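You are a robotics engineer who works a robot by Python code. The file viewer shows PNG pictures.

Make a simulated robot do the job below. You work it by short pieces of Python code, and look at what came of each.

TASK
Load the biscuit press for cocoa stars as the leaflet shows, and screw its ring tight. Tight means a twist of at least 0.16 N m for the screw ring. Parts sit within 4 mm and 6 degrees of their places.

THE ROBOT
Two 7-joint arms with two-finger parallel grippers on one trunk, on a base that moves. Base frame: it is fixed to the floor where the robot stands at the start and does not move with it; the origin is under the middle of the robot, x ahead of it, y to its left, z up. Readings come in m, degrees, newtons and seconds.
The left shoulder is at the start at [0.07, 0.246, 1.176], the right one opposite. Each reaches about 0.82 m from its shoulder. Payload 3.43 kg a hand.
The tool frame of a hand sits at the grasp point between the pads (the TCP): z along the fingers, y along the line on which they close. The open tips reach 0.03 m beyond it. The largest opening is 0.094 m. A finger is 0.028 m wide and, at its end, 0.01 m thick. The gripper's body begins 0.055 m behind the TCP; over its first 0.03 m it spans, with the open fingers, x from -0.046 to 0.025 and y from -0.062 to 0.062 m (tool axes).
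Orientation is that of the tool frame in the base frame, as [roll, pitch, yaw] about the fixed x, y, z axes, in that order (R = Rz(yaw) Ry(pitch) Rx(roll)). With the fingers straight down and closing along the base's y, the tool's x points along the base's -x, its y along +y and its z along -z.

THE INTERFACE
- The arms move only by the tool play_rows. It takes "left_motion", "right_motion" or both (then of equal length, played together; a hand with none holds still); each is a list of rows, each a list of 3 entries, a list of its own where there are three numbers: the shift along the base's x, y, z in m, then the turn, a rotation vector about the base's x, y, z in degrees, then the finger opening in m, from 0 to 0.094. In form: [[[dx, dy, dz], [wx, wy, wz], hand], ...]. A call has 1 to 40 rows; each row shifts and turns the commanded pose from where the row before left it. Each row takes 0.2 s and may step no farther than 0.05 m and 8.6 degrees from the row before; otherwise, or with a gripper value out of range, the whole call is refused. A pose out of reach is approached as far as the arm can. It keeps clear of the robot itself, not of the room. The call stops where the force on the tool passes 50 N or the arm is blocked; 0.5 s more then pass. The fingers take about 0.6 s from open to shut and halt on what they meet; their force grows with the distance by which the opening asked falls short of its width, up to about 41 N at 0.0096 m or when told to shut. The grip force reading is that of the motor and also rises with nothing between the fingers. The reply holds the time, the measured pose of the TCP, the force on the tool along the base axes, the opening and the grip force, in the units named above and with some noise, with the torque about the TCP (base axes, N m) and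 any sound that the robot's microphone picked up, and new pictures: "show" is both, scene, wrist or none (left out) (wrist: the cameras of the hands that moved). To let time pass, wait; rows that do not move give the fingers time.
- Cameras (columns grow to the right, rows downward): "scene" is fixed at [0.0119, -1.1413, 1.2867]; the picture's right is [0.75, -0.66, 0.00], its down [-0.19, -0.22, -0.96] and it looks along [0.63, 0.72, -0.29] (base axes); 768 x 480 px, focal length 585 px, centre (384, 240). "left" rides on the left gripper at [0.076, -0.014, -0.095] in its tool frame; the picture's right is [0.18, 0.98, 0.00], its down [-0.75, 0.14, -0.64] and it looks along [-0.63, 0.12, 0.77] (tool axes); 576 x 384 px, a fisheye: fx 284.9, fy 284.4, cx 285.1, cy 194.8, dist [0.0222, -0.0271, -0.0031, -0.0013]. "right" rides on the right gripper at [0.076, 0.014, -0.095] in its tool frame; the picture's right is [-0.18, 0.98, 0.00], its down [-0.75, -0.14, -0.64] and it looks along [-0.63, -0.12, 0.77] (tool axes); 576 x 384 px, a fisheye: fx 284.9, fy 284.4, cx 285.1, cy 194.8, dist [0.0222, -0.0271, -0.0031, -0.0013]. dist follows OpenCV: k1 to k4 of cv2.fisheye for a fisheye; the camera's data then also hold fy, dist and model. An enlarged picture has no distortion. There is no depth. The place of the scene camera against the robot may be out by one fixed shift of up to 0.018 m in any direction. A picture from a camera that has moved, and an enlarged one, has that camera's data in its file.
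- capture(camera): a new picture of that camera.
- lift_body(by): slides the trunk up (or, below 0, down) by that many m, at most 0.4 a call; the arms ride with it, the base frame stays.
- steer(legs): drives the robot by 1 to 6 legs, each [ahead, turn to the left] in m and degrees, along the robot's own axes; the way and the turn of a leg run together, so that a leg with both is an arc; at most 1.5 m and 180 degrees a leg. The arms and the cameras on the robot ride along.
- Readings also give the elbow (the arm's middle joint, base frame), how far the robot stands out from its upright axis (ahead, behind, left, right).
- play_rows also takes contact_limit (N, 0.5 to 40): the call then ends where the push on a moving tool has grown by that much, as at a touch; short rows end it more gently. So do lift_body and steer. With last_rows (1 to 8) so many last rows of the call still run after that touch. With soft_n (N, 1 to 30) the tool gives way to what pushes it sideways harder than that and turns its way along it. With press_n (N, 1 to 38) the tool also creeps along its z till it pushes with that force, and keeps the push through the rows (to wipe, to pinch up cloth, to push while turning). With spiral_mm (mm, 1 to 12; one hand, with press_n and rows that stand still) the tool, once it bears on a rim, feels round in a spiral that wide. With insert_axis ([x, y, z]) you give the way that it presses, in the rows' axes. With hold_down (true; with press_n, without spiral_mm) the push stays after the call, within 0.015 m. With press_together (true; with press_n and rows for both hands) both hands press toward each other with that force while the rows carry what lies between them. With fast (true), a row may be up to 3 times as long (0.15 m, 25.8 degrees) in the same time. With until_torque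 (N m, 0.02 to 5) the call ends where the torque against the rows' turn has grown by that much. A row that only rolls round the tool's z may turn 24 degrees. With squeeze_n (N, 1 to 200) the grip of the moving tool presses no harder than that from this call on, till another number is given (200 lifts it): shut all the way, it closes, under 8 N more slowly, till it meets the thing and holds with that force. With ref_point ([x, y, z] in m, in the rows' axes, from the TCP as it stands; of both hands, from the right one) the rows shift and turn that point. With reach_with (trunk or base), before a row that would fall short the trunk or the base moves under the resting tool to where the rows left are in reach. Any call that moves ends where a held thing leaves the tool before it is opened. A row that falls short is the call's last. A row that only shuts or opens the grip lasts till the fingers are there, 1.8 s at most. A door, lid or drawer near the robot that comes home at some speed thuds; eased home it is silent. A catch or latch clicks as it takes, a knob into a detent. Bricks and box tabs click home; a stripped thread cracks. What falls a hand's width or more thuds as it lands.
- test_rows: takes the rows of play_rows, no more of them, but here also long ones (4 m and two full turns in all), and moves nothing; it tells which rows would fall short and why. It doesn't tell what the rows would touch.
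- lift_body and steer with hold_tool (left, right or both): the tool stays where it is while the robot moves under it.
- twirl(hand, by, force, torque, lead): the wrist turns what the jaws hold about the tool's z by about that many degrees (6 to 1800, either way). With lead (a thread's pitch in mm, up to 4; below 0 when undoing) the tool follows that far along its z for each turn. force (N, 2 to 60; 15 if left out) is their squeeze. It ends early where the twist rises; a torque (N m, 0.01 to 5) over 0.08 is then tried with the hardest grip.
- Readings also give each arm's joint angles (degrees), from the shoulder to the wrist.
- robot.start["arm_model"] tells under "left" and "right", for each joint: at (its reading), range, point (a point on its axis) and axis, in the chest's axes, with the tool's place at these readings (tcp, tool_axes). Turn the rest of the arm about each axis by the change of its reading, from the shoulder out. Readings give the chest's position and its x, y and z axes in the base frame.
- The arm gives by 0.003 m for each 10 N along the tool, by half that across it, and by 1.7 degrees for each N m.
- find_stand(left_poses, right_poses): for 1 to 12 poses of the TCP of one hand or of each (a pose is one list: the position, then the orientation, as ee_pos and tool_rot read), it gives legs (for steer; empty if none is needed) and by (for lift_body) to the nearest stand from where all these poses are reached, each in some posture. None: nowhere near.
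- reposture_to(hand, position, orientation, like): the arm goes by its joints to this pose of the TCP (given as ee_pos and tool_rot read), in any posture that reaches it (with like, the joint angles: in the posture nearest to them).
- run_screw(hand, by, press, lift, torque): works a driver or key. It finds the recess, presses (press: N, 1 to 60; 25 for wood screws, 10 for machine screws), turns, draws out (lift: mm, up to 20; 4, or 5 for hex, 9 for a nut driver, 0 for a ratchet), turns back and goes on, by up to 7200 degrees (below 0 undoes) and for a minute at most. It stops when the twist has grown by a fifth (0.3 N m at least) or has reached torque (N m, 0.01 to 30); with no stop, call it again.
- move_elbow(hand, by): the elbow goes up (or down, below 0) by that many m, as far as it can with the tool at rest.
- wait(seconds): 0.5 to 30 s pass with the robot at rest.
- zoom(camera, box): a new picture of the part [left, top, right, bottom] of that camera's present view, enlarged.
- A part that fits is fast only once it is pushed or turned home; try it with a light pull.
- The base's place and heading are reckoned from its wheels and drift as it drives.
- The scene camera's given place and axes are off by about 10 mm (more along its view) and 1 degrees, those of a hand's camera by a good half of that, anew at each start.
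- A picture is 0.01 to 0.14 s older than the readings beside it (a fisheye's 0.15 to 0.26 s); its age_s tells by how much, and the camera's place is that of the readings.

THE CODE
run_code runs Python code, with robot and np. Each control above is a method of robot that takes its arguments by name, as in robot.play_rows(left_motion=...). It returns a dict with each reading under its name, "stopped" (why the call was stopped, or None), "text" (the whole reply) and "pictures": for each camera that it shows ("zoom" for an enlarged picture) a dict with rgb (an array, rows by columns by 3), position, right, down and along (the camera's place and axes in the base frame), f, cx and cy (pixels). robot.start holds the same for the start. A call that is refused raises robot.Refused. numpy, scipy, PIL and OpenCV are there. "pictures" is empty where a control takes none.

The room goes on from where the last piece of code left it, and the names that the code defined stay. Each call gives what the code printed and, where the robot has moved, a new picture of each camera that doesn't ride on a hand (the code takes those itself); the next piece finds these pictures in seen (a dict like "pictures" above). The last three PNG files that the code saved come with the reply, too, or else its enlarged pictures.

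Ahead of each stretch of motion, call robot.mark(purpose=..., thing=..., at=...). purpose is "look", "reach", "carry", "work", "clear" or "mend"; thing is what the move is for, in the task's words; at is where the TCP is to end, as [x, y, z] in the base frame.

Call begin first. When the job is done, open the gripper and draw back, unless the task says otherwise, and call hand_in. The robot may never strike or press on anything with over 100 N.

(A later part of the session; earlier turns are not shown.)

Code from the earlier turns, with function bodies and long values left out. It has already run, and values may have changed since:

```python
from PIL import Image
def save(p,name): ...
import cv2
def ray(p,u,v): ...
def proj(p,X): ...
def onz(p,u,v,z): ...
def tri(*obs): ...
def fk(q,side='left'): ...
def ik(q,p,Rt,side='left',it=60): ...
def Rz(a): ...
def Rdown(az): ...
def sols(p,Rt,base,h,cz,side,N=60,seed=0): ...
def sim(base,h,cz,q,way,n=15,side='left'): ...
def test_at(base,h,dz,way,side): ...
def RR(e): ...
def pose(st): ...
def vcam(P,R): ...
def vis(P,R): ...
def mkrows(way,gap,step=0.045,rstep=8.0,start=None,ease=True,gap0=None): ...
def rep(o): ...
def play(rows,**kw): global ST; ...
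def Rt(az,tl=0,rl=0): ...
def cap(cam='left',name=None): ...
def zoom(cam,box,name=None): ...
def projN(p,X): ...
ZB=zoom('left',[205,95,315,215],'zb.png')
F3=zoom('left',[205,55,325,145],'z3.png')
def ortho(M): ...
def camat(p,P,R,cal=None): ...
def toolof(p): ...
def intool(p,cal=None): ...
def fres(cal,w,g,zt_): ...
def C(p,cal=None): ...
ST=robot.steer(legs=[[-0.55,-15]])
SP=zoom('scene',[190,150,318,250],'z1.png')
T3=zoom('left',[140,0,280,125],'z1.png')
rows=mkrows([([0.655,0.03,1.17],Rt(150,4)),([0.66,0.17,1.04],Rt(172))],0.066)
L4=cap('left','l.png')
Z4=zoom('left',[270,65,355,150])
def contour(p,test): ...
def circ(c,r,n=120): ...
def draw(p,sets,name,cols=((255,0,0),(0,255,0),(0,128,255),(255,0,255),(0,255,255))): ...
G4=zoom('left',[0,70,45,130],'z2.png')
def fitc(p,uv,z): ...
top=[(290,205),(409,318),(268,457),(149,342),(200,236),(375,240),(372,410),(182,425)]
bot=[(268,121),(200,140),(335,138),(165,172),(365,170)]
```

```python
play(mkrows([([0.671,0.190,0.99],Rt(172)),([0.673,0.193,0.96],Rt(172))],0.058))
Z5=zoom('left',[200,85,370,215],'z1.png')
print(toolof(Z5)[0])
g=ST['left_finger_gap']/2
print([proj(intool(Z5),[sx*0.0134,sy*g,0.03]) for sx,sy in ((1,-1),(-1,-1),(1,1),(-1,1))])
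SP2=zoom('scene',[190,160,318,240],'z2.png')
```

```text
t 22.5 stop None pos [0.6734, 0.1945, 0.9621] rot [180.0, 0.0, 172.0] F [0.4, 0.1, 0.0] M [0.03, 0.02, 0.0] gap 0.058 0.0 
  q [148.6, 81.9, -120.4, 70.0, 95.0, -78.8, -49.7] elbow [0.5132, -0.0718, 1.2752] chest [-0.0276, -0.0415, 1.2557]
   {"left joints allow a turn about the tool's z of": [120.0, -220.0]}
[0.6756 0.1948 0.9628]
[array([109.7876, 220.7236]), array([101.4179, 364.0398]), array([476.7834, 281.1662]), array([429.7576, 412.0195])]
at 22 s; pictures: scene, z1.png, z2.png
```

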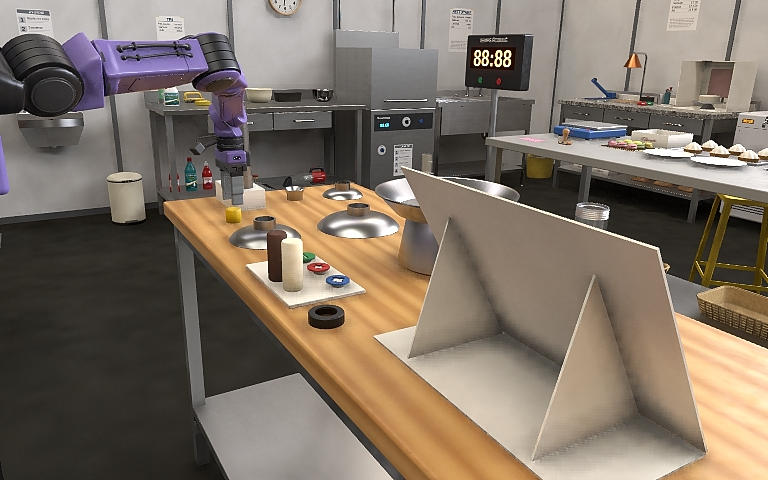

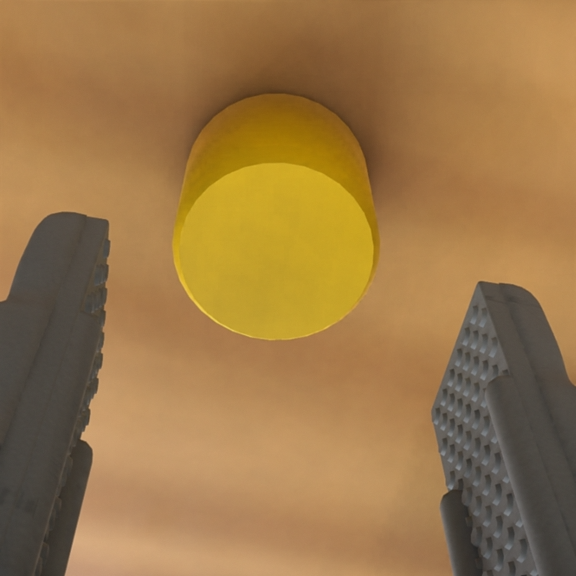

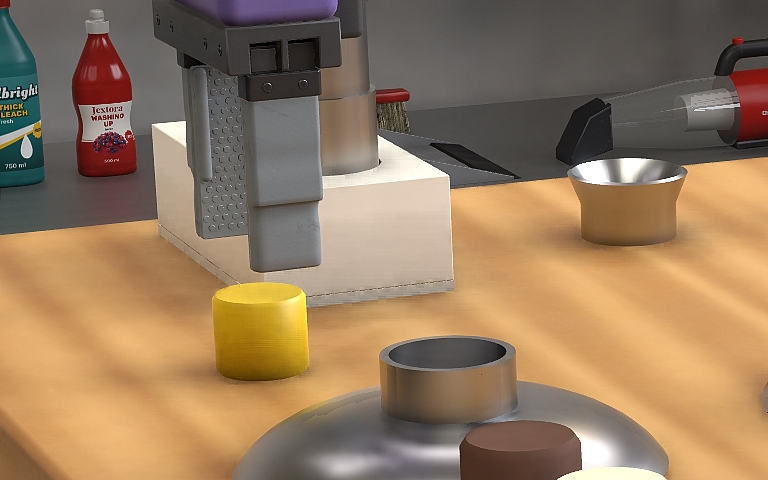

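```python
top5=[(275,163),(373,250),(277,337),(180,250),(207,188),(345,190),(345,312),(207,311)]
bot5=[(275,93),(225,108),(325,108),(198,135),(352,133)]
for z in (0.045,0.0475,0.05): print(fitc(intool(Z5),top5,z))
for z in (0.075,0.078,0.081): print(fitc(intool(Z5),bot5,z))
for i in range(3): print(toolof(cap())[0])
```

```text
(array([ 0.0041, -0.0019,  0.045 ]), np.float64(0.01682), 6e-05)
(array([ 0.0028, -0.0017,  0.0475]), np.float64(0.01712), 7e-05)
(array([ 0.0015, -0.0015,  0.05  ]), np.float64(0.01742), 7e-05)
(array([ 0.0038, -0.0022,  0.075 ]), np.float64(0.01816), 5e-05)
(array([ 0.0025, -0.002 ,  0.078 ]), np.float64(0.01848), 5e-05)
(array([ 0.0012, -0.0018,  0.081 ]), np.float64(0.0188), 5e-05)
[0.6756 0.1948 0.9628]
[0.6756 0.1948 0.9628]
[0.6756 0.1948 0.9628]
at 22 s; pictures: none, as the robot has not moved
```

```python
P,R=pose(ST)
tgt=P+R@np.array([0.0028,-0.0017,0.0295])
robot.mark(purpose='reach',thing='yellow piston',at=tgt.tolist())
rows=mkrows([(tgt,R)],0.058,step=0.02)+[[[0,0,0],[0,0,0],0.058],[[0,0,0],[0,0,0],0.0]]
play(rows,squeeze_n=18)
Z6=zoom('left',[200,85,370,215],'z1.png'); SP3=zoom('scene',[190,160,318,240],'z2.png')
```

```text
t 24.9 stop None pos [0.6736, 0.1922, 0.9325] rot [179.9, 0.0, 172.0] F [0.2, -0.4, 0.2] M [-0.04, 0.0, 0.01] gap 0.0373 15.9 
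  q [149.0, 84.4, -117.9, 68.3, 93.5, -74.8, -50.6] elbow [0.5134, -0.0665, 1.2613] chest [-0.0274, -0.0411, 1.2556]
   {'left_mean force': [0.09, 0.01, -0.03], 'right_mean force': [-0.01, -0.01, -0.03], "left joints allow a turn about the tool's z of": [120.0, -220.0]}
at 25 s; pictures: scene, z1.png, z2.png
```

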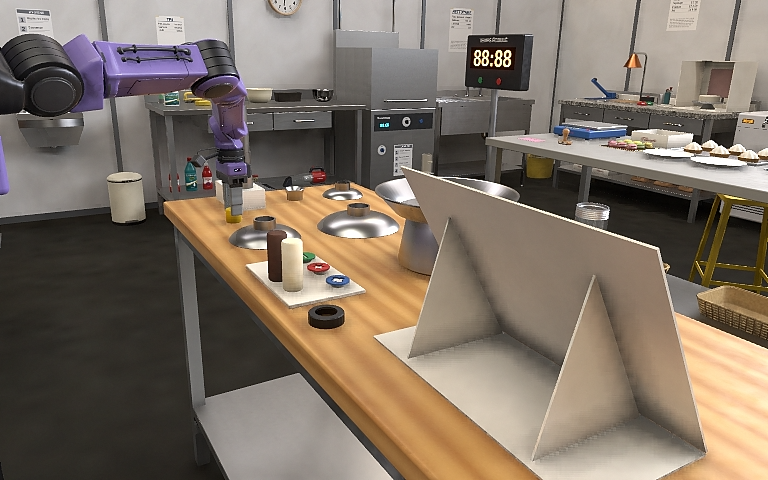

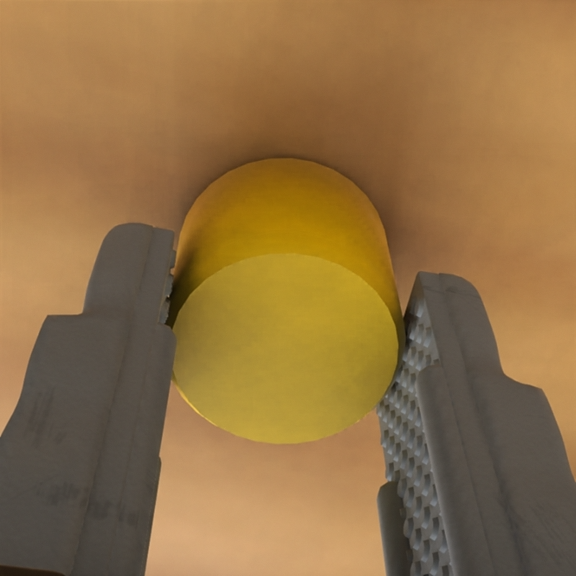

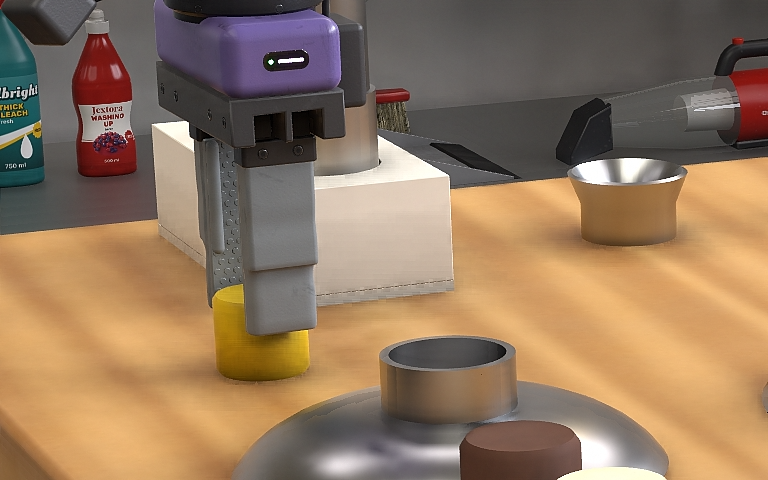

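```python
robot.mark(purpose='carry',thing='yellow piston',at=[0.86,-0.69,1.10])
rows=mkrows([([0.676,0.18,1.04],Rt(168)),([0.70,0.02,1.16],Rt(140)),([0.70,-0.25,1.18],Rt(104))],0.0)
tr=robot.test_rows(left_motion=rows); print(len(rows),tr['text'])
play(rows)
if ST['stopped'] is None and ST['left_elbow'][2]>1.25 and ST['left_finger_gap']>0.03:
    ST=robot.steer(legs=[[0.555,15]]); rep(ST); print(ST['robot x, y, heading'])
L7=cap('left','l.png')
```

```text
15 every row is in reach
t 28.4 stop None pos [0.698, -0.2483, 1.1767] rot [179.9, 0.0, 104.0] F [0.4, 0.4, -0.2] M [0.01, -0.01, -0.01] gap 0.0373 14.6 
  q [125.7, 21.1, -87.5, 81.9, 83.6, -96.2, -59.7] elbow [0.3687, -0.2985, 1.4046] chest [-0.0275, -0.0415, 1.2559]
   {"left joints allow a turn about the tool's z of": [110.0, -230.0]}
t 32.0 stop None pos [0.8275, -0.583, 1.1778] rot [-179.8, -0.1, 119.0] F [0.9, 1.5, -0.5] M [0.02, 0.03, -0.01] gap 0.0373 15.0 
  q [125.9, 21.3, -87.4, 81.6, 83.3, -96.6, -59.3] elbow [0.5243, -0.7127, 1.4062] chest [0.0757, -0.5704, 1.2561]
[0.0745, -0.57, -71.4]
at 32 s; pictures: scene, l.png
```

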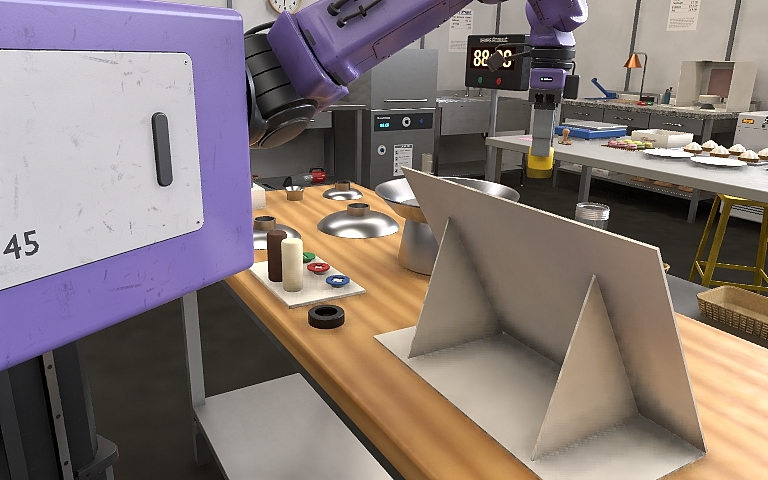

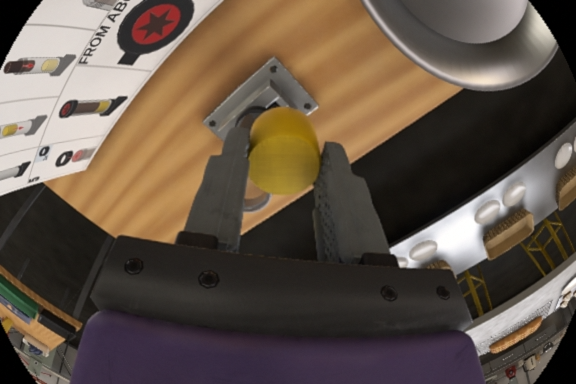

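```python
Z7=zoom('left',[195,50,330,150],'z1.png'); Z7b=zoom('left',[225,160,300,225]); S7=zoom('scene',[500,130,628,230])
for uv in [(363,168),(490,321),(122,364)]: print(onz(C(F3),*uv,0.892))
for uv in [(273,70),(306,105),(213,123)]: print(onz(C(L7),*uv,0.892))
rows=mkrows([([0.858,-0.69,1.165],Rt(119))],0.0)
play(rows)
Z8=zoom('left',[200,10,370,180],'z2.png'); S8=zoom('scene',[535,140,663,230],'z3.png')
```

```text
[ 0.8297 -0.6205  0.892 ]
[ 0.9022 -0.6347  0.892 ]
[ 0.8089 -0.7431  0.892 ]
[ 0.8311 -0.6086  0.892 ]
[ 0.8991 -0.6197  0.892 ]
[ 0.8097 -0.7267  0.892 ]
t 33.3 stop None pos [0.8586, -0.6883, 1.1665] rot [-180.0, 0.1, 119.0] F [-0.2, 0.5, 0.1] M [-0.01, -0.03, 0.0] gap 0.0373 14.7 
  q [121.2, 21.2, -78.3, 66.9, 84.0, -98.5, -41.9] elbow [0.5259, -0.7269, 1.3832] chest [0.0755, -0.5694, 1.2565]
   {"left joints allow a turn about the tool's z of": [130.0, -210.0]}
at 33 s; pictures: scene, z1.png, z2.png, z3.png
```

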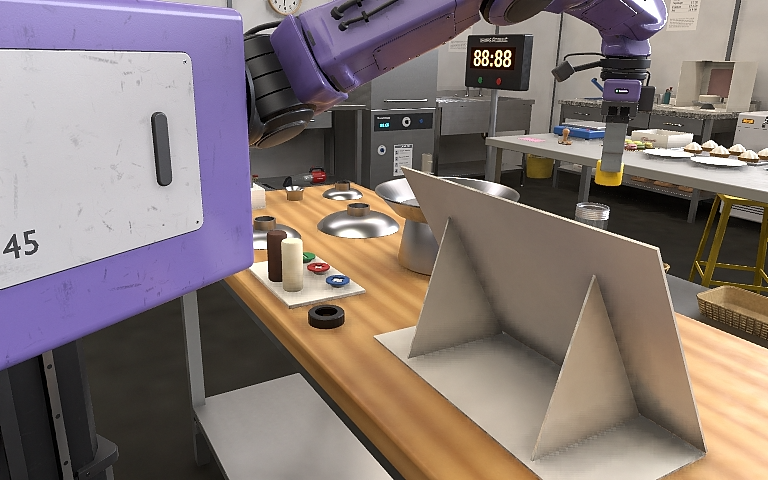

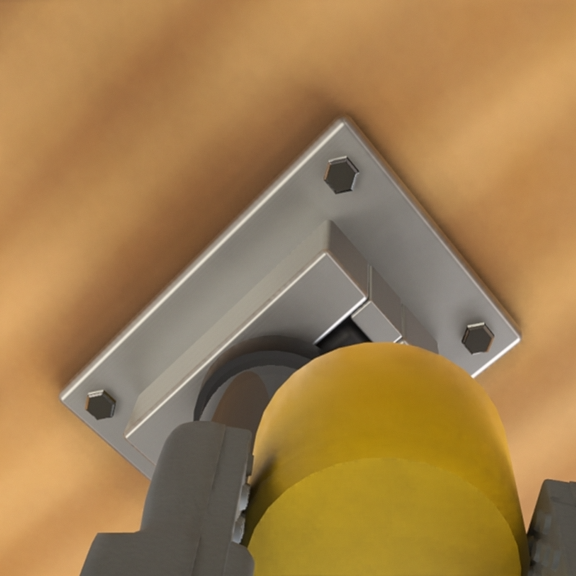

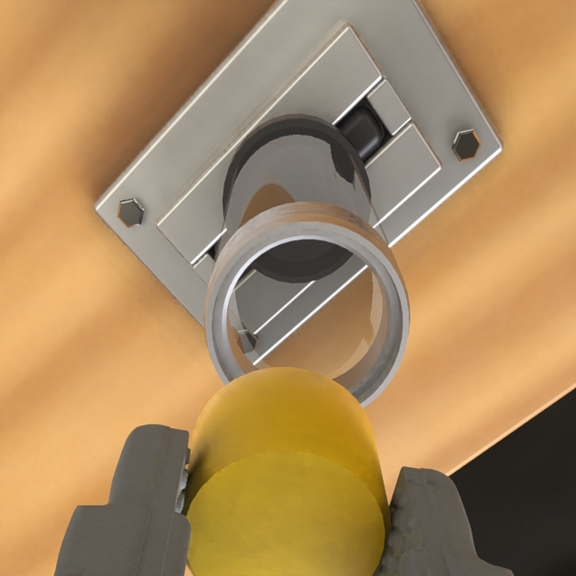

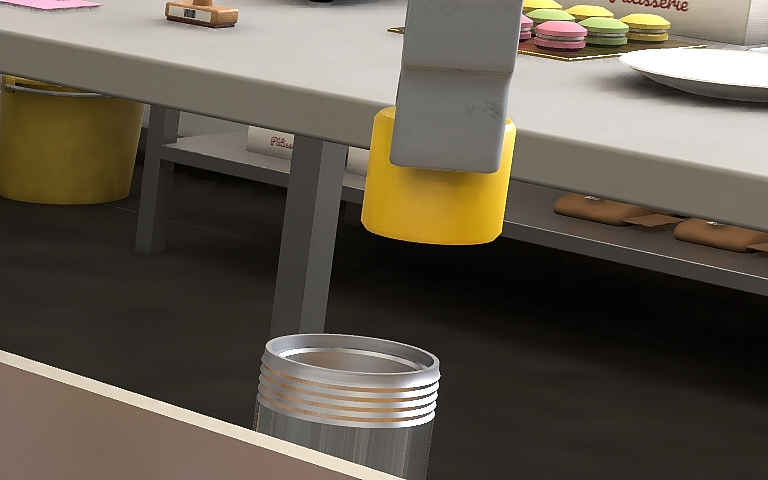

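```python
Z8b=zoom('left',[250,65,335,150],'z1.png')
top6=[(285,253),(398,355),(285,444),(173,345),(205,281),(365,282),(360,418),(205,415)]
bot6=[(287,158),(230,174),(345,175),(198,203),(376,208)]
print(fitc(intool(Z6),top6,0.018),fitc(intool(Z6),bot6,0.0485))
print(fitc(intool(Z8),[(282,367),(230,383),(335,380),(205,410),(365,412)],0.0485))
rim8=[(305,221),(409,320),(208,320),(232,252),(380,252),(380,392),(226,378)]
for z in (0.075,0.08,0.085): print(fitc(intool(Z8),rim8,z))
def shifted(S,X,uv):
    o,d=ray(S,*uv); c=dict(S); c['position']=np.array(S['position'])+(X-o)-((X-o)@d)*d; return c
P,R=toolof(Z8)
Sx=shifted(S8,P+R@[0.0,0,0.049],(431.5,229)); print(Sx['position']-S8['position'])
c,_,_=fitc(C(Z8),rim8,1.085)
Xb=tri((Sx,352.5,354),(C(Z8),*proj(C(Z8),c))); print(Xb,R.T@(Xb[0]-P),P)
for uv in [(465,145),(131,212),(247,342)]: print(onz(C(Z8),*uv,0.892))
for uv in [(341,175),(477,339),(101,405)]: print(onz(C(Z7),*uv,0.892))
print(tri((C(Z8),465,145),(C(Z7),477,339)),tri((C(Z8),131,212),(C(Z7),101,405)))
```

```text
(array([0.0019, 0.0001, 0.018 ]), np.float64(0.01731), 0.00015) (array([0.0025, 0.0001, 0.0485]), np.float64(0.01817), 7e-05)
(array([ 0.0025, -0.0002,  0.0485]), np.float64(0.01818), 6e-05)
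(array([0.0188, 0.0019, 0.075 ]), np.float64(0.02163), 0.00031)
(array([0.0171, 0.0023, 0.08  ]), np.float64(0.02227), 0.00032)
(array([0.0153, 0.0028, 0.085 ]), np.float64(0.0229), 0.00033)
[-0.0007  0.0061  0.0114]
(array([ 0.855 , -0.674 ,  1.0777]), [0.0018, 0.0018]) [0.0163 0.0029 0.0878] [ 0.8601 -0.6895  1.1655]
[ 0.9036 -0.6266  0.892 ]
[ 0.8117 -0.734   0.892 ]
[ 0.8841 -0.7471  0.892 ]
[ 0.8308 -0.607   0.892 ]
[ 0.9027 -0.6198  0.892 ]
[ 0.81   -0.7284  0.892 ]
(array([ 0.9104, -0.6265,  0.8666]), [0.0004, 0.0004]) (array([ 0.8117, -0.7403,  0.87  ]), [0.0, 0.0])
at 33 s; pictures: z1.png
```

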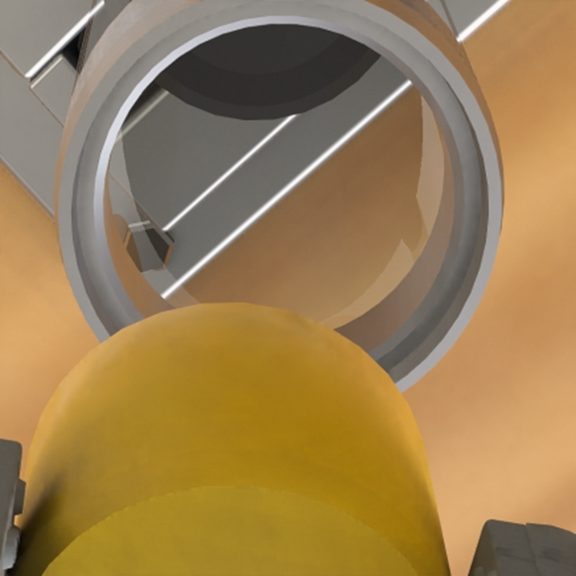

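```python
out8=[(57,240),(502,210),(404,392),(100,342),(70,297),(480,303)]
in8=[(71,230),(487,200),(395,384),(109,337),(280,14)]
for z in (0.085,0.09): print(fitc(intool(Z8b),out8,z),fitc(intool(Z8b),in8,z))
c,r_,_=fitc(intool(Z8b),out8,0.089)
draw(intool(Z8),[circ(c,r_),circ([0.0015,0,0.0505],0.0185)],'z1.png')
Sx=shifted(S8,P+R@[0.0015,0,0.0515],(431.5,229))
draw(Sx,[circ(P+R@c,r_),circ(P+R@[0.0015,0,0.0505],0.0185),[P+R@[sx*0.0134,-0.029,z] for sx in (-1,1) for z in np.linspace(-0.02,0.03,20)]],'z2.png')
save(S7,'z3.png')
P7,R7=toolof(Z7); S7x=dict(S7,position=Sx['position']); print(proj(S7x,P7+R7@[0.0015,0,0.0515]),P7)
print({k:v for k,v in Z8.items() if k!='rgb'},{k:v for k,v in S8.items() if k!='rgb'})
```

```text
(array([0.0147, 0.0025, 0.085 ]), np.float64(0.02342), 0.00013) (array([0.014 , 0.0027, 0.085 ]), np.float64(0.02164), 0.0002)
(array([0.013, 0.003, 0.09 ]), np.float64(0.02407), 0.00014) (array([0.0122, 0.0031, 0.09  ]), np.float64(0.02224), 0.00021)
[262.7461 182.9939] [ 0.8304 -0.5826  1.1779]
{'position': array([ 0.8104, -0.6295,  1.2606]), 'right': array([0.7708, 0.6371, 0.0014]), 'down': array([ 0.4872, -0.5907,  0.6432]), 'along': array([ 0.4106, -0.4952, -0.7657]), 'f': 786.3, 'cx': 288.2, 'cy': 616.9, 'age_s': 0.228} {'position': array([ 0.0119, -1.1413,  1.2867]), 'right': array([ 0.7538, -0.6571,  0.    ]), 'down': array([-0.1927, -0.221 , -0.956 ]), 'along': array([ 0.6282,  0.7207, -0.2932]), 'f': 3122.4, 'cx': -762.7, 'cy': 533.3, 'age_s': 0.071}
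at 33 s; pictures: z1.png, z2.png, z3.png
```

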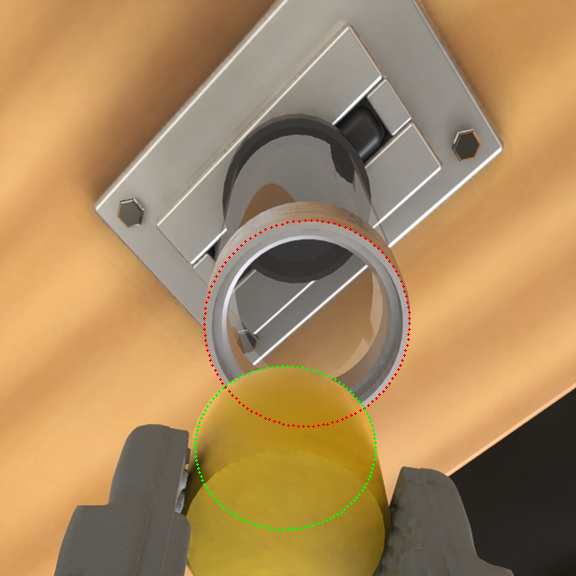

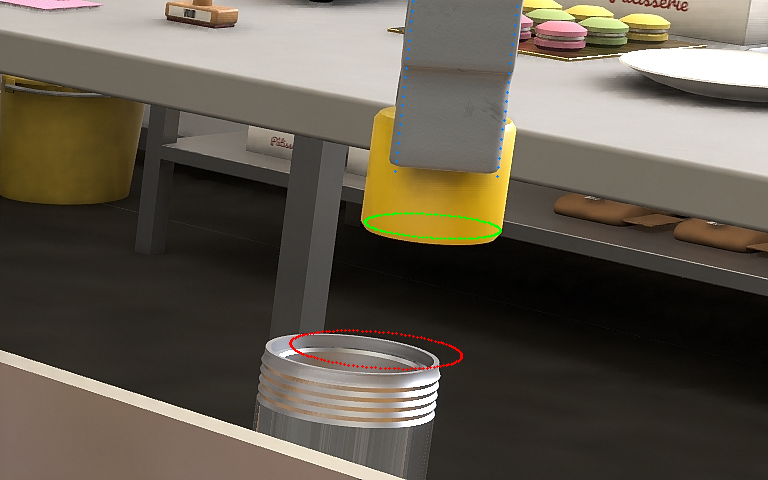

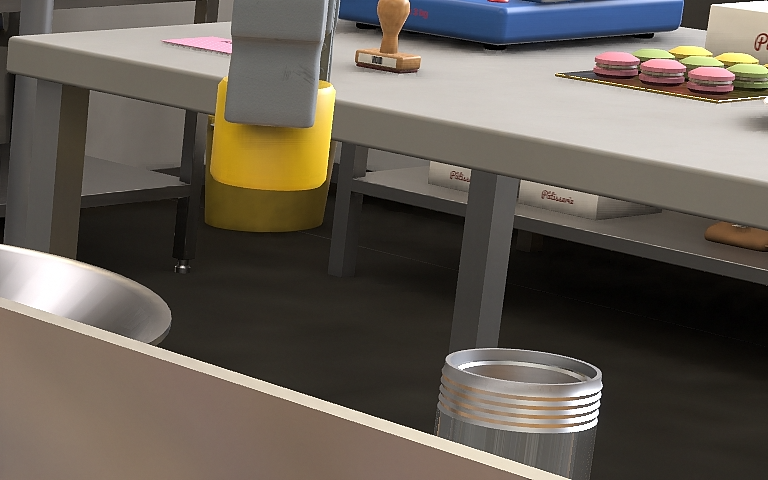

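```python
def wait(s=0.5):
    global ST
    ST=robot.wait(seconds=s); rep(ST); return ST
wait(0.5)
Z9=zoom('left',[230,35,360,165],'z1.png'); S9=zoom('scene',[535,150,663,230],'z2.png'); print(toolof(Z9)[0])
```

```text
t 33.8 stop None pos [0.8586, -0.6886, 1.1665] rot [-180.0, 0.1, 119.0] F [-0.8, -0.5, -0.4] M [0.01, 0.0, -0.03] gap 0.0373 15.5 
  q [121.2, 21.2, -78.2, 66.9, 84.0, -98.4, -41.9] elbow [0.5259, -0.7269, 1.3832] chest [0.0755, -0.5695, 1.2564]
   {'left_mean force': [-0.48, 0.12, -0.29], 'right_mean force': [0.09, -0.14, 0.04]}
[ 0.8601 -0.6897  1.1654]
at 34 s; pictures: scene, z1.png, z2.png
```

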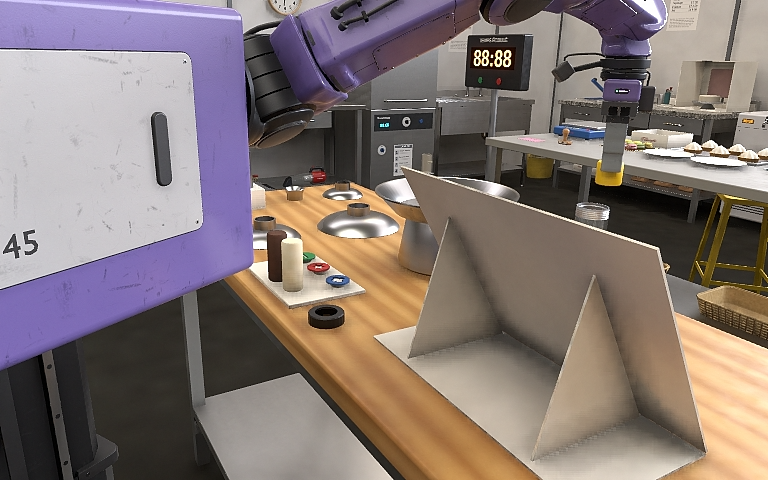

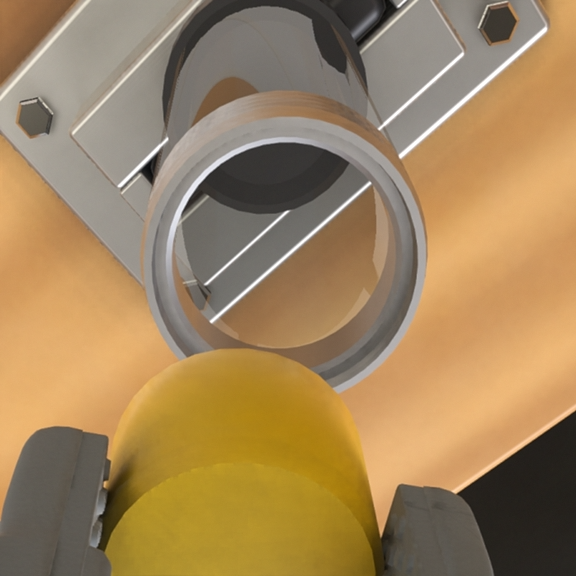

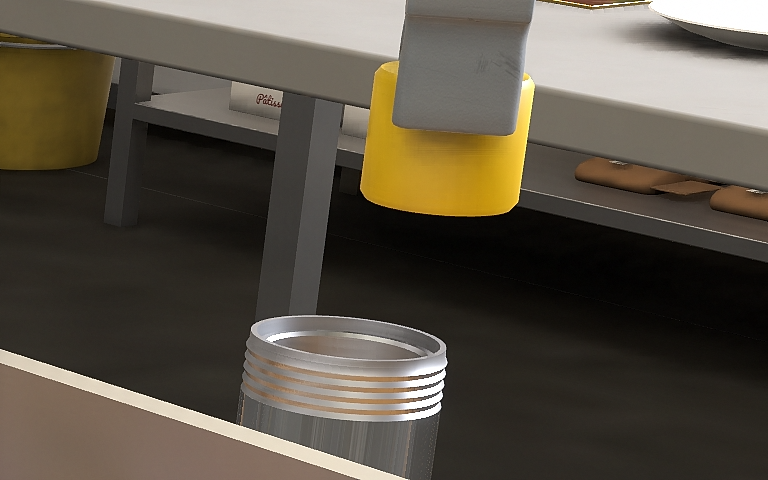

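```python
out9=[(144,262),(426,250),(285,116),(337,393),(179,359),(185,157),(385,157),(400,335)]
for z in (0.085,0.0885): print(fitc(intool(Z9),out9,z))
P,R=toolof(Z9)
Sx=shifted(S9,P+R@[0.0017,0,0.0505],(439.5,198))
c,_,_=fitc(C(Z9),out9,1.077)
Xb=tri((Sx,348.5,338),(C(Z9),*proj(C(Z9),c))); print(Xb,R.T@(Xb[0]-P),P)
print(tri((C(Z9),498,22),(C(Z7),477,339)),tri((C(Z9),35,118),(C(Z7),101,405)))
```

```text
(array([0.0198, 0.0041, 0.085 ]), np.float64(0.02327), 0.0002)
(array([0.0187, 0.0044, 0.0885]), np.float64(0.02373), 0.0002)
(array([ 0.8549, -0.6708,  1.0754]), [0.001, 0.001]) [0.0193 0.0045 0.0899] [ 0.8601 -0.6897  1.1654]
(array([ 0.9027, -0.6202,  0.8908]), [0.0003, 0.0003]) (array([ 0.8101, -0.7288,  0.8912]), [0.0, 0.0])
at 34 s; pictures: none, as the robot has not moved
```

```python
def still(gap,n=2): return [[[0,0,0],[0,0,0],gap] for i in range(n)]
P,R=pose(ST)
play(mkrows([(P+R@np.array([0.018,0.0044,0.033]),Rt(119))],0.0,step=0.02)+still(0.0))
Z10=zoom('left',[220,75,350,205],'z1.png'); S10=zoom('scene',[535,150,663,230],'z2.png'); print(toolof(Z10)[0])
```

```text
t 35.1 stop None pos [0.8558, -0.6699, 1.1327] rot [-180.0, 0.1, 119.0] F [0.7, 0.6, -0.1] M [0.02, 0.0, 0.02] gap 0.0373 15.1 
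  q [119.2, 21.6, -77.0, 71.7, 83.9, -93.1, -48.2] elbow [0.5288, -0.732, 1.3771] chest [0.0753, -0.5694, 1.2565]
   {'left_mean force': [-0.01, -0.01, -0.54], 'right_mean force': [0.05, -0.01, 0.21], "left joints allow a turn about the tool's z of": [120.0, -220.0]}
[ 0.8548 -0.6695  1.1327]
at 35 s; pictures: scene, z1.png, z2.png
```

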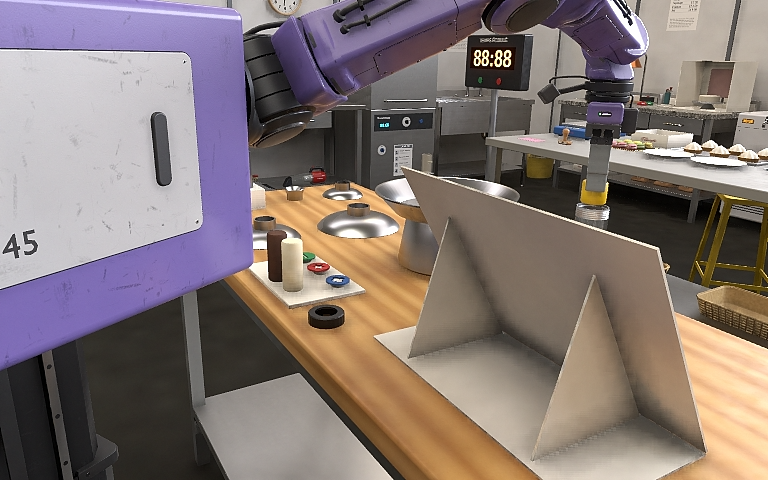

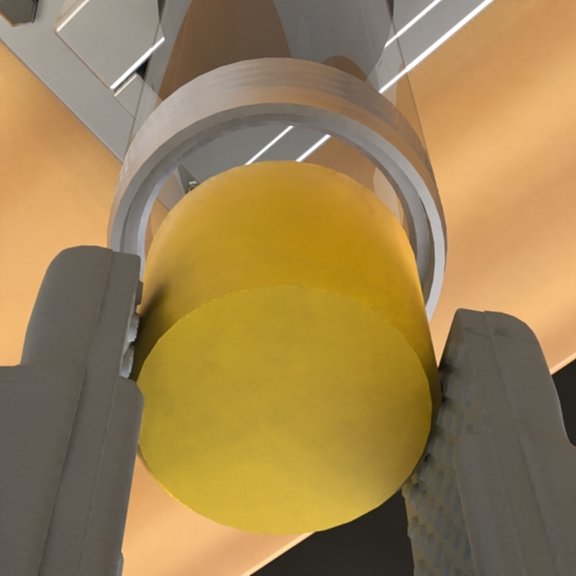

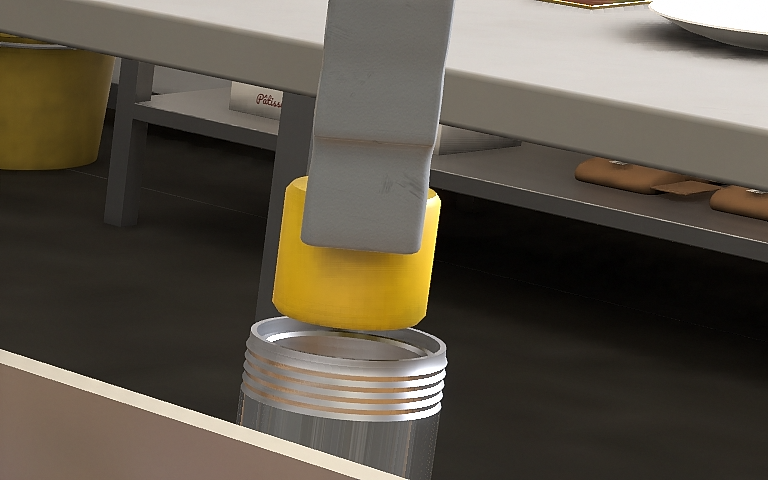

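```python
out10=[(111,240),(135,172),(275,103),(400,152),(445,250),(430,316)]
print(fitc(intool(Z10),out10,0.056))
print(fitc(intool(Z10),[(283,160),(215,174),(350,176),(165,216),(400,225)],0.049))
print(fitc(intool(Z10),[(283,285),(432,410),(285,534),(137,390),(175,324),(390,325),(180,500),(385,498)],0.019))
```

```text
(array([ 0.0016, -0.0009,  0.056 ]), np.float64(0.02361), 0.0001)
(array([ 0.0019, -0.0005,  0.049 ]), np.float64(0.01861), 7e-05)
(array([0.0012, 0.    , 0.019 ]), np.float64(0.01746), 0.00011)
at 35 s; pictures: none, as the robot has not moved
```

```python
P,R=pose(ST)
BAR=P+R@np.array([0.0013,-0.0007,0.056]); print(BAR)
play(mkrows([(P+R@np.array([-0.0004,-0.0005,0.0235]),R)],0.0,step=0.008)+still(0.0),contact_limit=6)
Z11=zoom('left',[220,75,350,205],'z1.png'); S11=zoom('scene',[535,150,663,230],'z2.png')
```

```text
[ 0.8546 -0.6692  1.0767]
t 36.7 stop None pos [0.8551, -0.671, 1.1083] rot [180.0, 0.1, 119.0] F [-0.2, 0.7, -0.2] M [0.03, -0.01, 0.03] gap 0.0373 15.3 
  q [116.2, 21.7, -75.9, 72.6, 85.8, -91.0, -50.0] elbow [0.5349, -0.7333, 1.3635] chest [0.0754, -0.5693, 1.2565]
   {'left_mean force': [0.06, 0.54, 0.11], 'right_mean force': [0.27, -0.3, -0.4], "left joints allow a turn about the tool's z of": [120.0, -220.0]}
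at 37 s; pictures: scene, z1.png, z2.png
```

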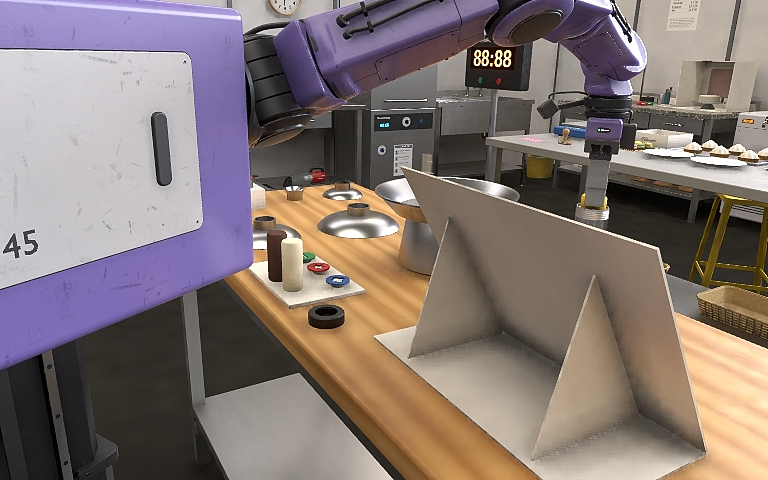

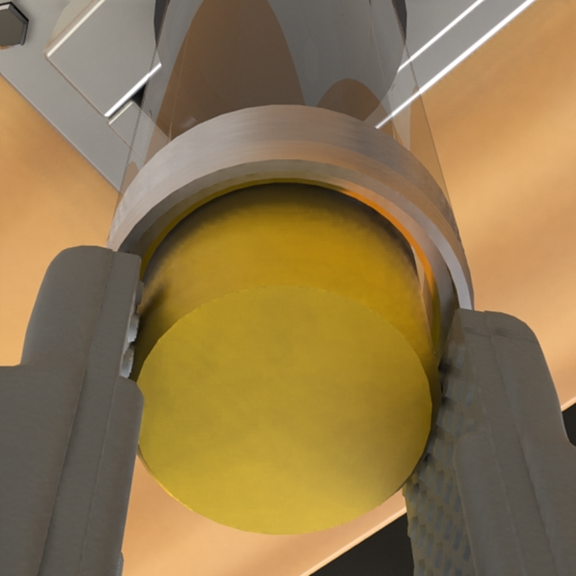

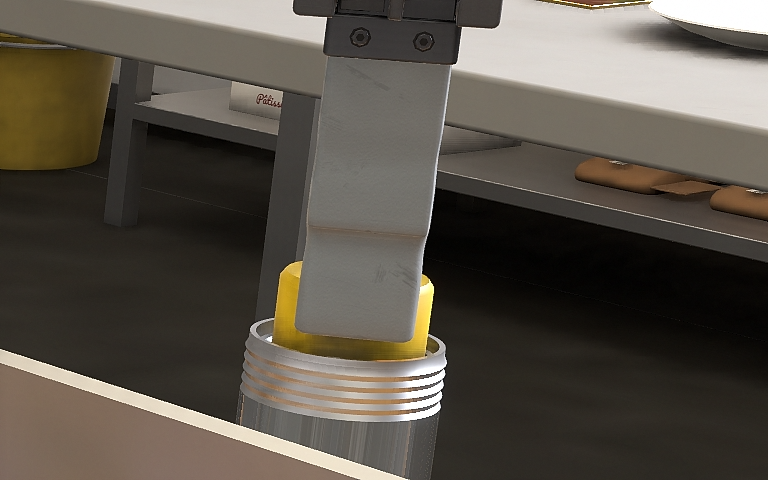

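```python
robot.mark(purpose='clear',thing='yellow piston',at=list(ST['left_ee_pos']))
play(still(0.054,4))
Z12=zoom('left',[200,0,390,230],'z1.png')
```

```text
t 37.9 stop None pos [0.8545, -0.6736, 1.1097] rot [180.0, 0.2, 118.8] F [-0.2, -0.9, 0.0] M [0.01, -0.01, 0.0] gap 0.0544 0.2 
  q [116.2, 21.5, -75.9, 72.7, 85.8, -90.9, -50.0] elbow [0.5333, -0.737, 1.3637] chest [0.0753, -0.5694, 1.2565]
   {'left_mean force': [0.06, 0.04, -0.04], 'right_mean force': [-0.04, 0.0, 0.07], "left joints allow a turn about the tool's z of": [120.0, -220.0], 'heard': 'thud'}
at 38 s; pictures: scene, z1.png
```

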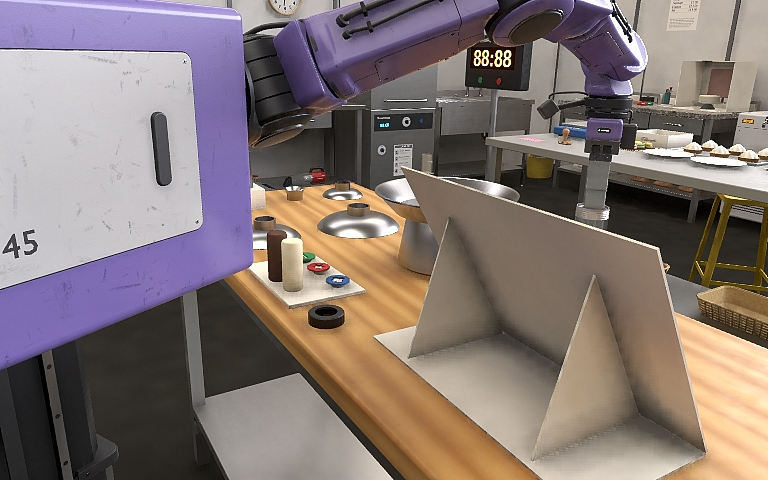

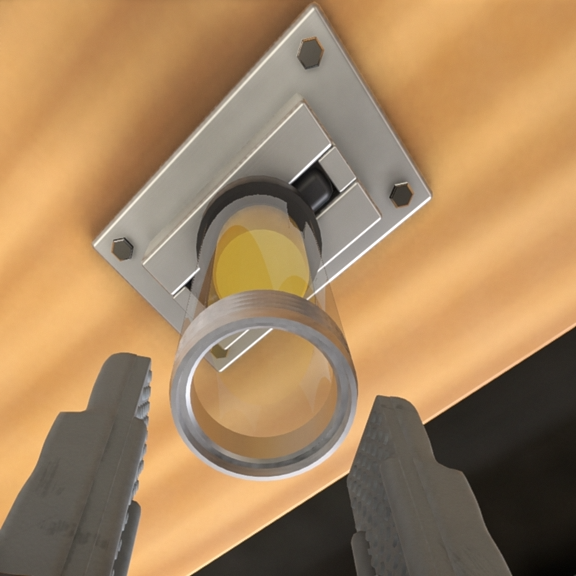

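```python
b1,b2,b3=[onz(C(Z12),*uv,0.891) for uv in [(310,52),(122,249),(401,195)]]
print(b1,b2,b3,np.degrees(np.arctan2(*(b1-b2)[1::-1])),np.degrees(np.arctan2(*(b3-b1)[1::-1])))
print(fitc(C(Z12),[(261,230),(214,270),(308,272),(228,242),(295,243)],0.975))
way=[('up',[0.84,-0.63,1.15],Rt(119)),('mid',[0.72,-0.38,1.14],Rt(119)),('pre',[0.55,-0.235,1.06],Rt(119)),('grasp',[0.542,-0.235,0.995],Rt(119))]
sim((0.0753,-0.5694),-71.4,1.2565,ST['left_joint angles'],way)
rows=mkrows([w[1:] for w in way],0.056); print(robot.test_rows(left_motion=rows)['text'])
```

```text
[ 0.8298 -0.608   0.891 ] [ 0.8092 -0.7293  0.891 ] [ 0.9017 -0.6206  0.891 ] 80.35983991352651 -9.968332856677957
(array([ 0.8563, -0.6735,  0.975 ]), np.float64(0.01861), 0.00017)
up       [122.  20. -82.  79.  84. -94. -55.] 0.0 elbow [ 0.52 -0.73  1.39]
mid      [ 130.   32. -103.  104.   85.  -88. -100.] 0.0 elbow [ 0.56 -0.66  1.41]
pre      [ 138.   58. -120.  114.   97.  -81. -142.] 0.0 elbow [ 0.6  -0.55  1.36]
grasp    [ 140.   64. -113.  114.  100.  -72. -149.] 0.0 elbow [ 0.61 -0.52  1.34]
every row is in reach
at 38 s; pictures: scene
```

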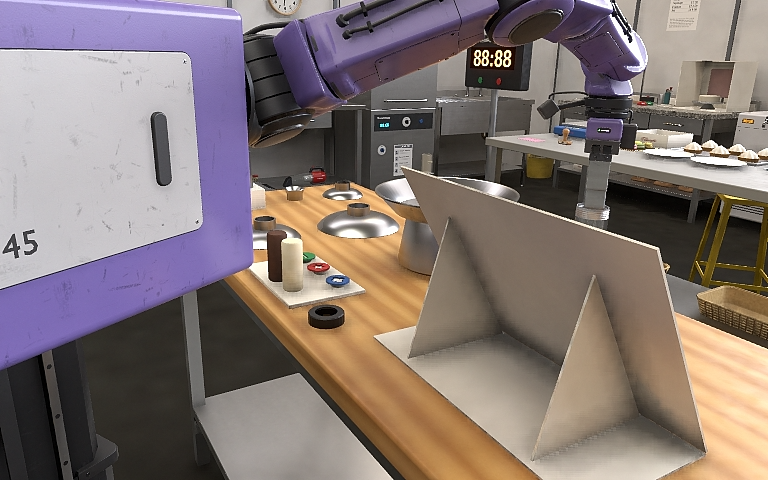

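```python
robot.mark(purpose='reach',thing='cocoa dough',at=[0.542,-0.235,0.995])
play(mkrows([([0.84,-0.63,1.15],Rt(119)),([0.72,-0.38,1.14],Rt(119)),([0.548,-0.237,1.055],Rt(119))],0.054)+still(0.054))
L13=cap('left','l.png'); Z13=zoom('left',[210,45,390,225],'z1.png'); S13=zoom('scene',[230,190,370,300],'z2.png')
```

```text
t 41.4 stop None pos [0.5465, -0.2367, 1.0524] rot [-180.0, -0.4, 118.9] F [-0.1, 0.4, -0.1] M [0.0, 0.0, 0.0] gap 0.0544 0.1 
  q [137.8, 58.3, -118.3, 115.0, 96.6, -79.7, -143.3] elbow [0.6013, -0.5459, 1.3602] chest [0.0754, -0.5695, 1.2565]
   {'left_mean force': [-0.34, 0.78, -0.73], 'right_mean force': [-0.19, -0.24, 0.07], "left joints allow a turn about the tool's z of": [30.0, -310.0]}
at 41 s; pictures: scene, l.png, z1.png, z2.png
```

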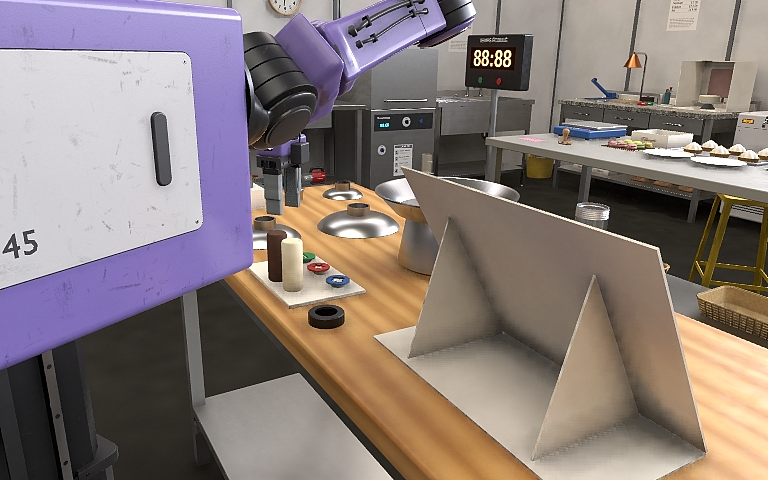

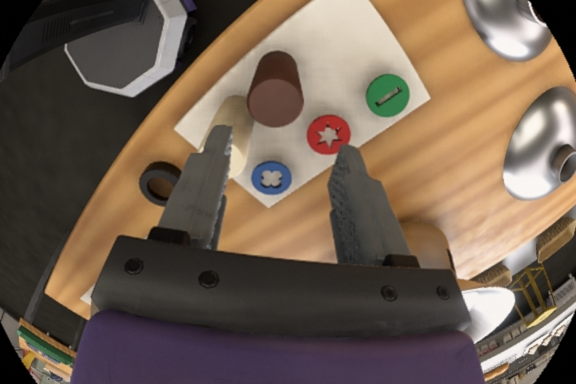

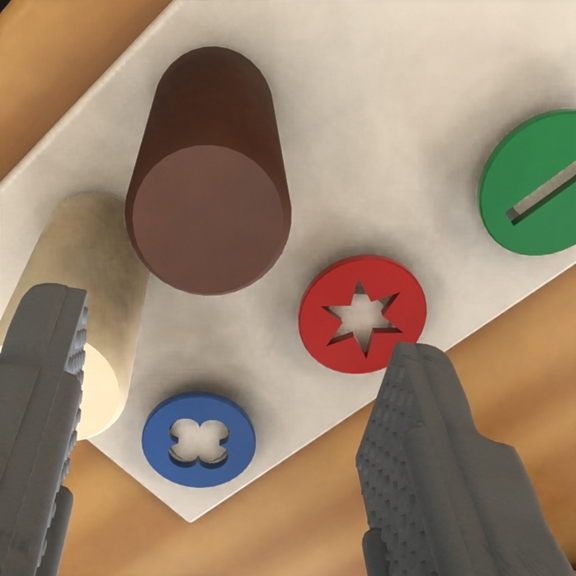

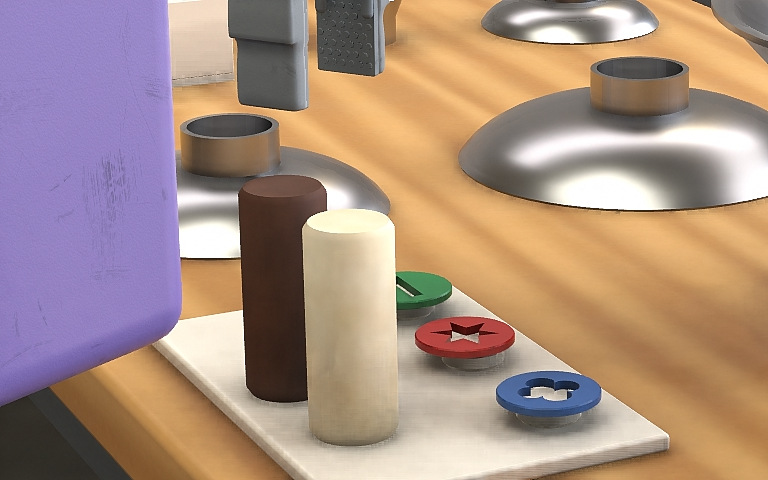

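```python
P,R=toolof(Z13)
Sx=shifted(S13,P+R@[0,0,0.03],(312.5,88.5))
top13=[(208,145),(283,216),(208,294),(132,224),(155,167),(262,166),(262,270),(155,275)]
c,r_,e=fitc(C(Z13),top13,0.98); print(c,r_,e)
Xd=tri((Sx,283,186),(C(Z13),*proj(C(Z13),c))); print(Xd,R.T@(Xd[0]-P),P)
print(fitc(C(Z13),[(213,46),(180,56),(246,57),(160,80),(267,82)],0.889))
star13=[(359,279),(401,292),(404,332),(366,358),(324,343),(322,303)]
cs=np.mean(star13,0)
Xs=tri((Sx,465,332),(C(Z13),*cs)); print(Xs)
def starang(p,uv,z):
    X=np.array([onz(p,u,v,z) for u,v in uv]); c=X.mean(0); a=np.arctan2(X[:,1]-c[1],X[:,0]-c[0])
    return c,np.degrees(np.angle(np.exp(6j*a).mean())/6),np.degrees(a)%60,np.linalg.norm(X-c,axis=1).mean()
print(starang(C(Z13),star13,0.9))
print(starang(C(T3),[(442,232),(478,236),(497,273),(478,305),(443,299),(424,265)],0.9))
print('vanilla',onz(Sx,349,221,Xd[0][2]),'ring',onz(C(L13),162,186,0.9))
```

```text
[ 0.5358 -0.2291  0.98  ] 0.01625 0.00029
(array([ 0.5358, -0.2291,  0.98  ]), [0.0, 0.0]) [ 0.012  -0.0075  0.0717] [ 0.5484 -0.2363  1.0517]
(array([ 0.536 , -0.2304,  0.889 ]), np.float64(0.01823), 3e-05)
(array([ 0.6138, -0.2467,  0.9014]), [0.0003, 0.0003])
(array([ 0.6149, -0.2474,  0.9   ]), np.float64(18.55688362577989), array([19.6457, 18.8032, 20.1255, 19.4116, 16.1832, 17.1533]), np.float64(0.015493841948719523))
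(array([ 0.6204, -0.2629,  0.9   ]), np.float64(18.93414987056023), array([17.8866, 20.0251, 20.0159, 17.5009, 18.2017, 19.9731]), np.float64(0.015324943513178577))
vanilla [ 0.5295 -0.2902  0.98  ] ring [ 0.509  -0.4127  0.9   ]
at 41 s; pictures: none, as the robot has not moved
```

```python
P,R=pose(ST)
d=R@np.array([0.0118,-0.0075,0.0557]); tgt=P+d
robot.mark(purpose='reach',thing='cocoa dough',at=tgt.tolist())
play(mkrows([(P+d*[0.95,0.95,0.55],Rt(119)),(tgt,Rt(119))],0.054,step=0.022)+still(0.054,1)+still(0.0,1),squeeze_n=12)
Z14=zoom('left',[200,45,380,225],'z1.png'); S14=zoom('scene',[230,190,370,300],'z2.png')
```

```text
t 44.1 stop None pos [0.5338, -0.2272, 0.9965] rot [179.9, 0.0, 119.4] F [0.1, 0.1, 0.8] M [0.0, -0.02, -0.04] gap 0.0363 10.9 
  q [140.6, 65.1, -114.9, 113.7, 100.7, -73.1, -149.9] elbow [0.6053, -0.5178, 1.3424] chest [0.0753, -0.5693, 1.2565]
   {'left_mean force': [0.2, 0.23, -0.09], 'right_mean force': [0.04, 0.11, -0.02], "left joints allow a turn about the tool's z of": [20.0, -320.0]}
at 44 s; pictures: scene, z1.png, z2.png
```

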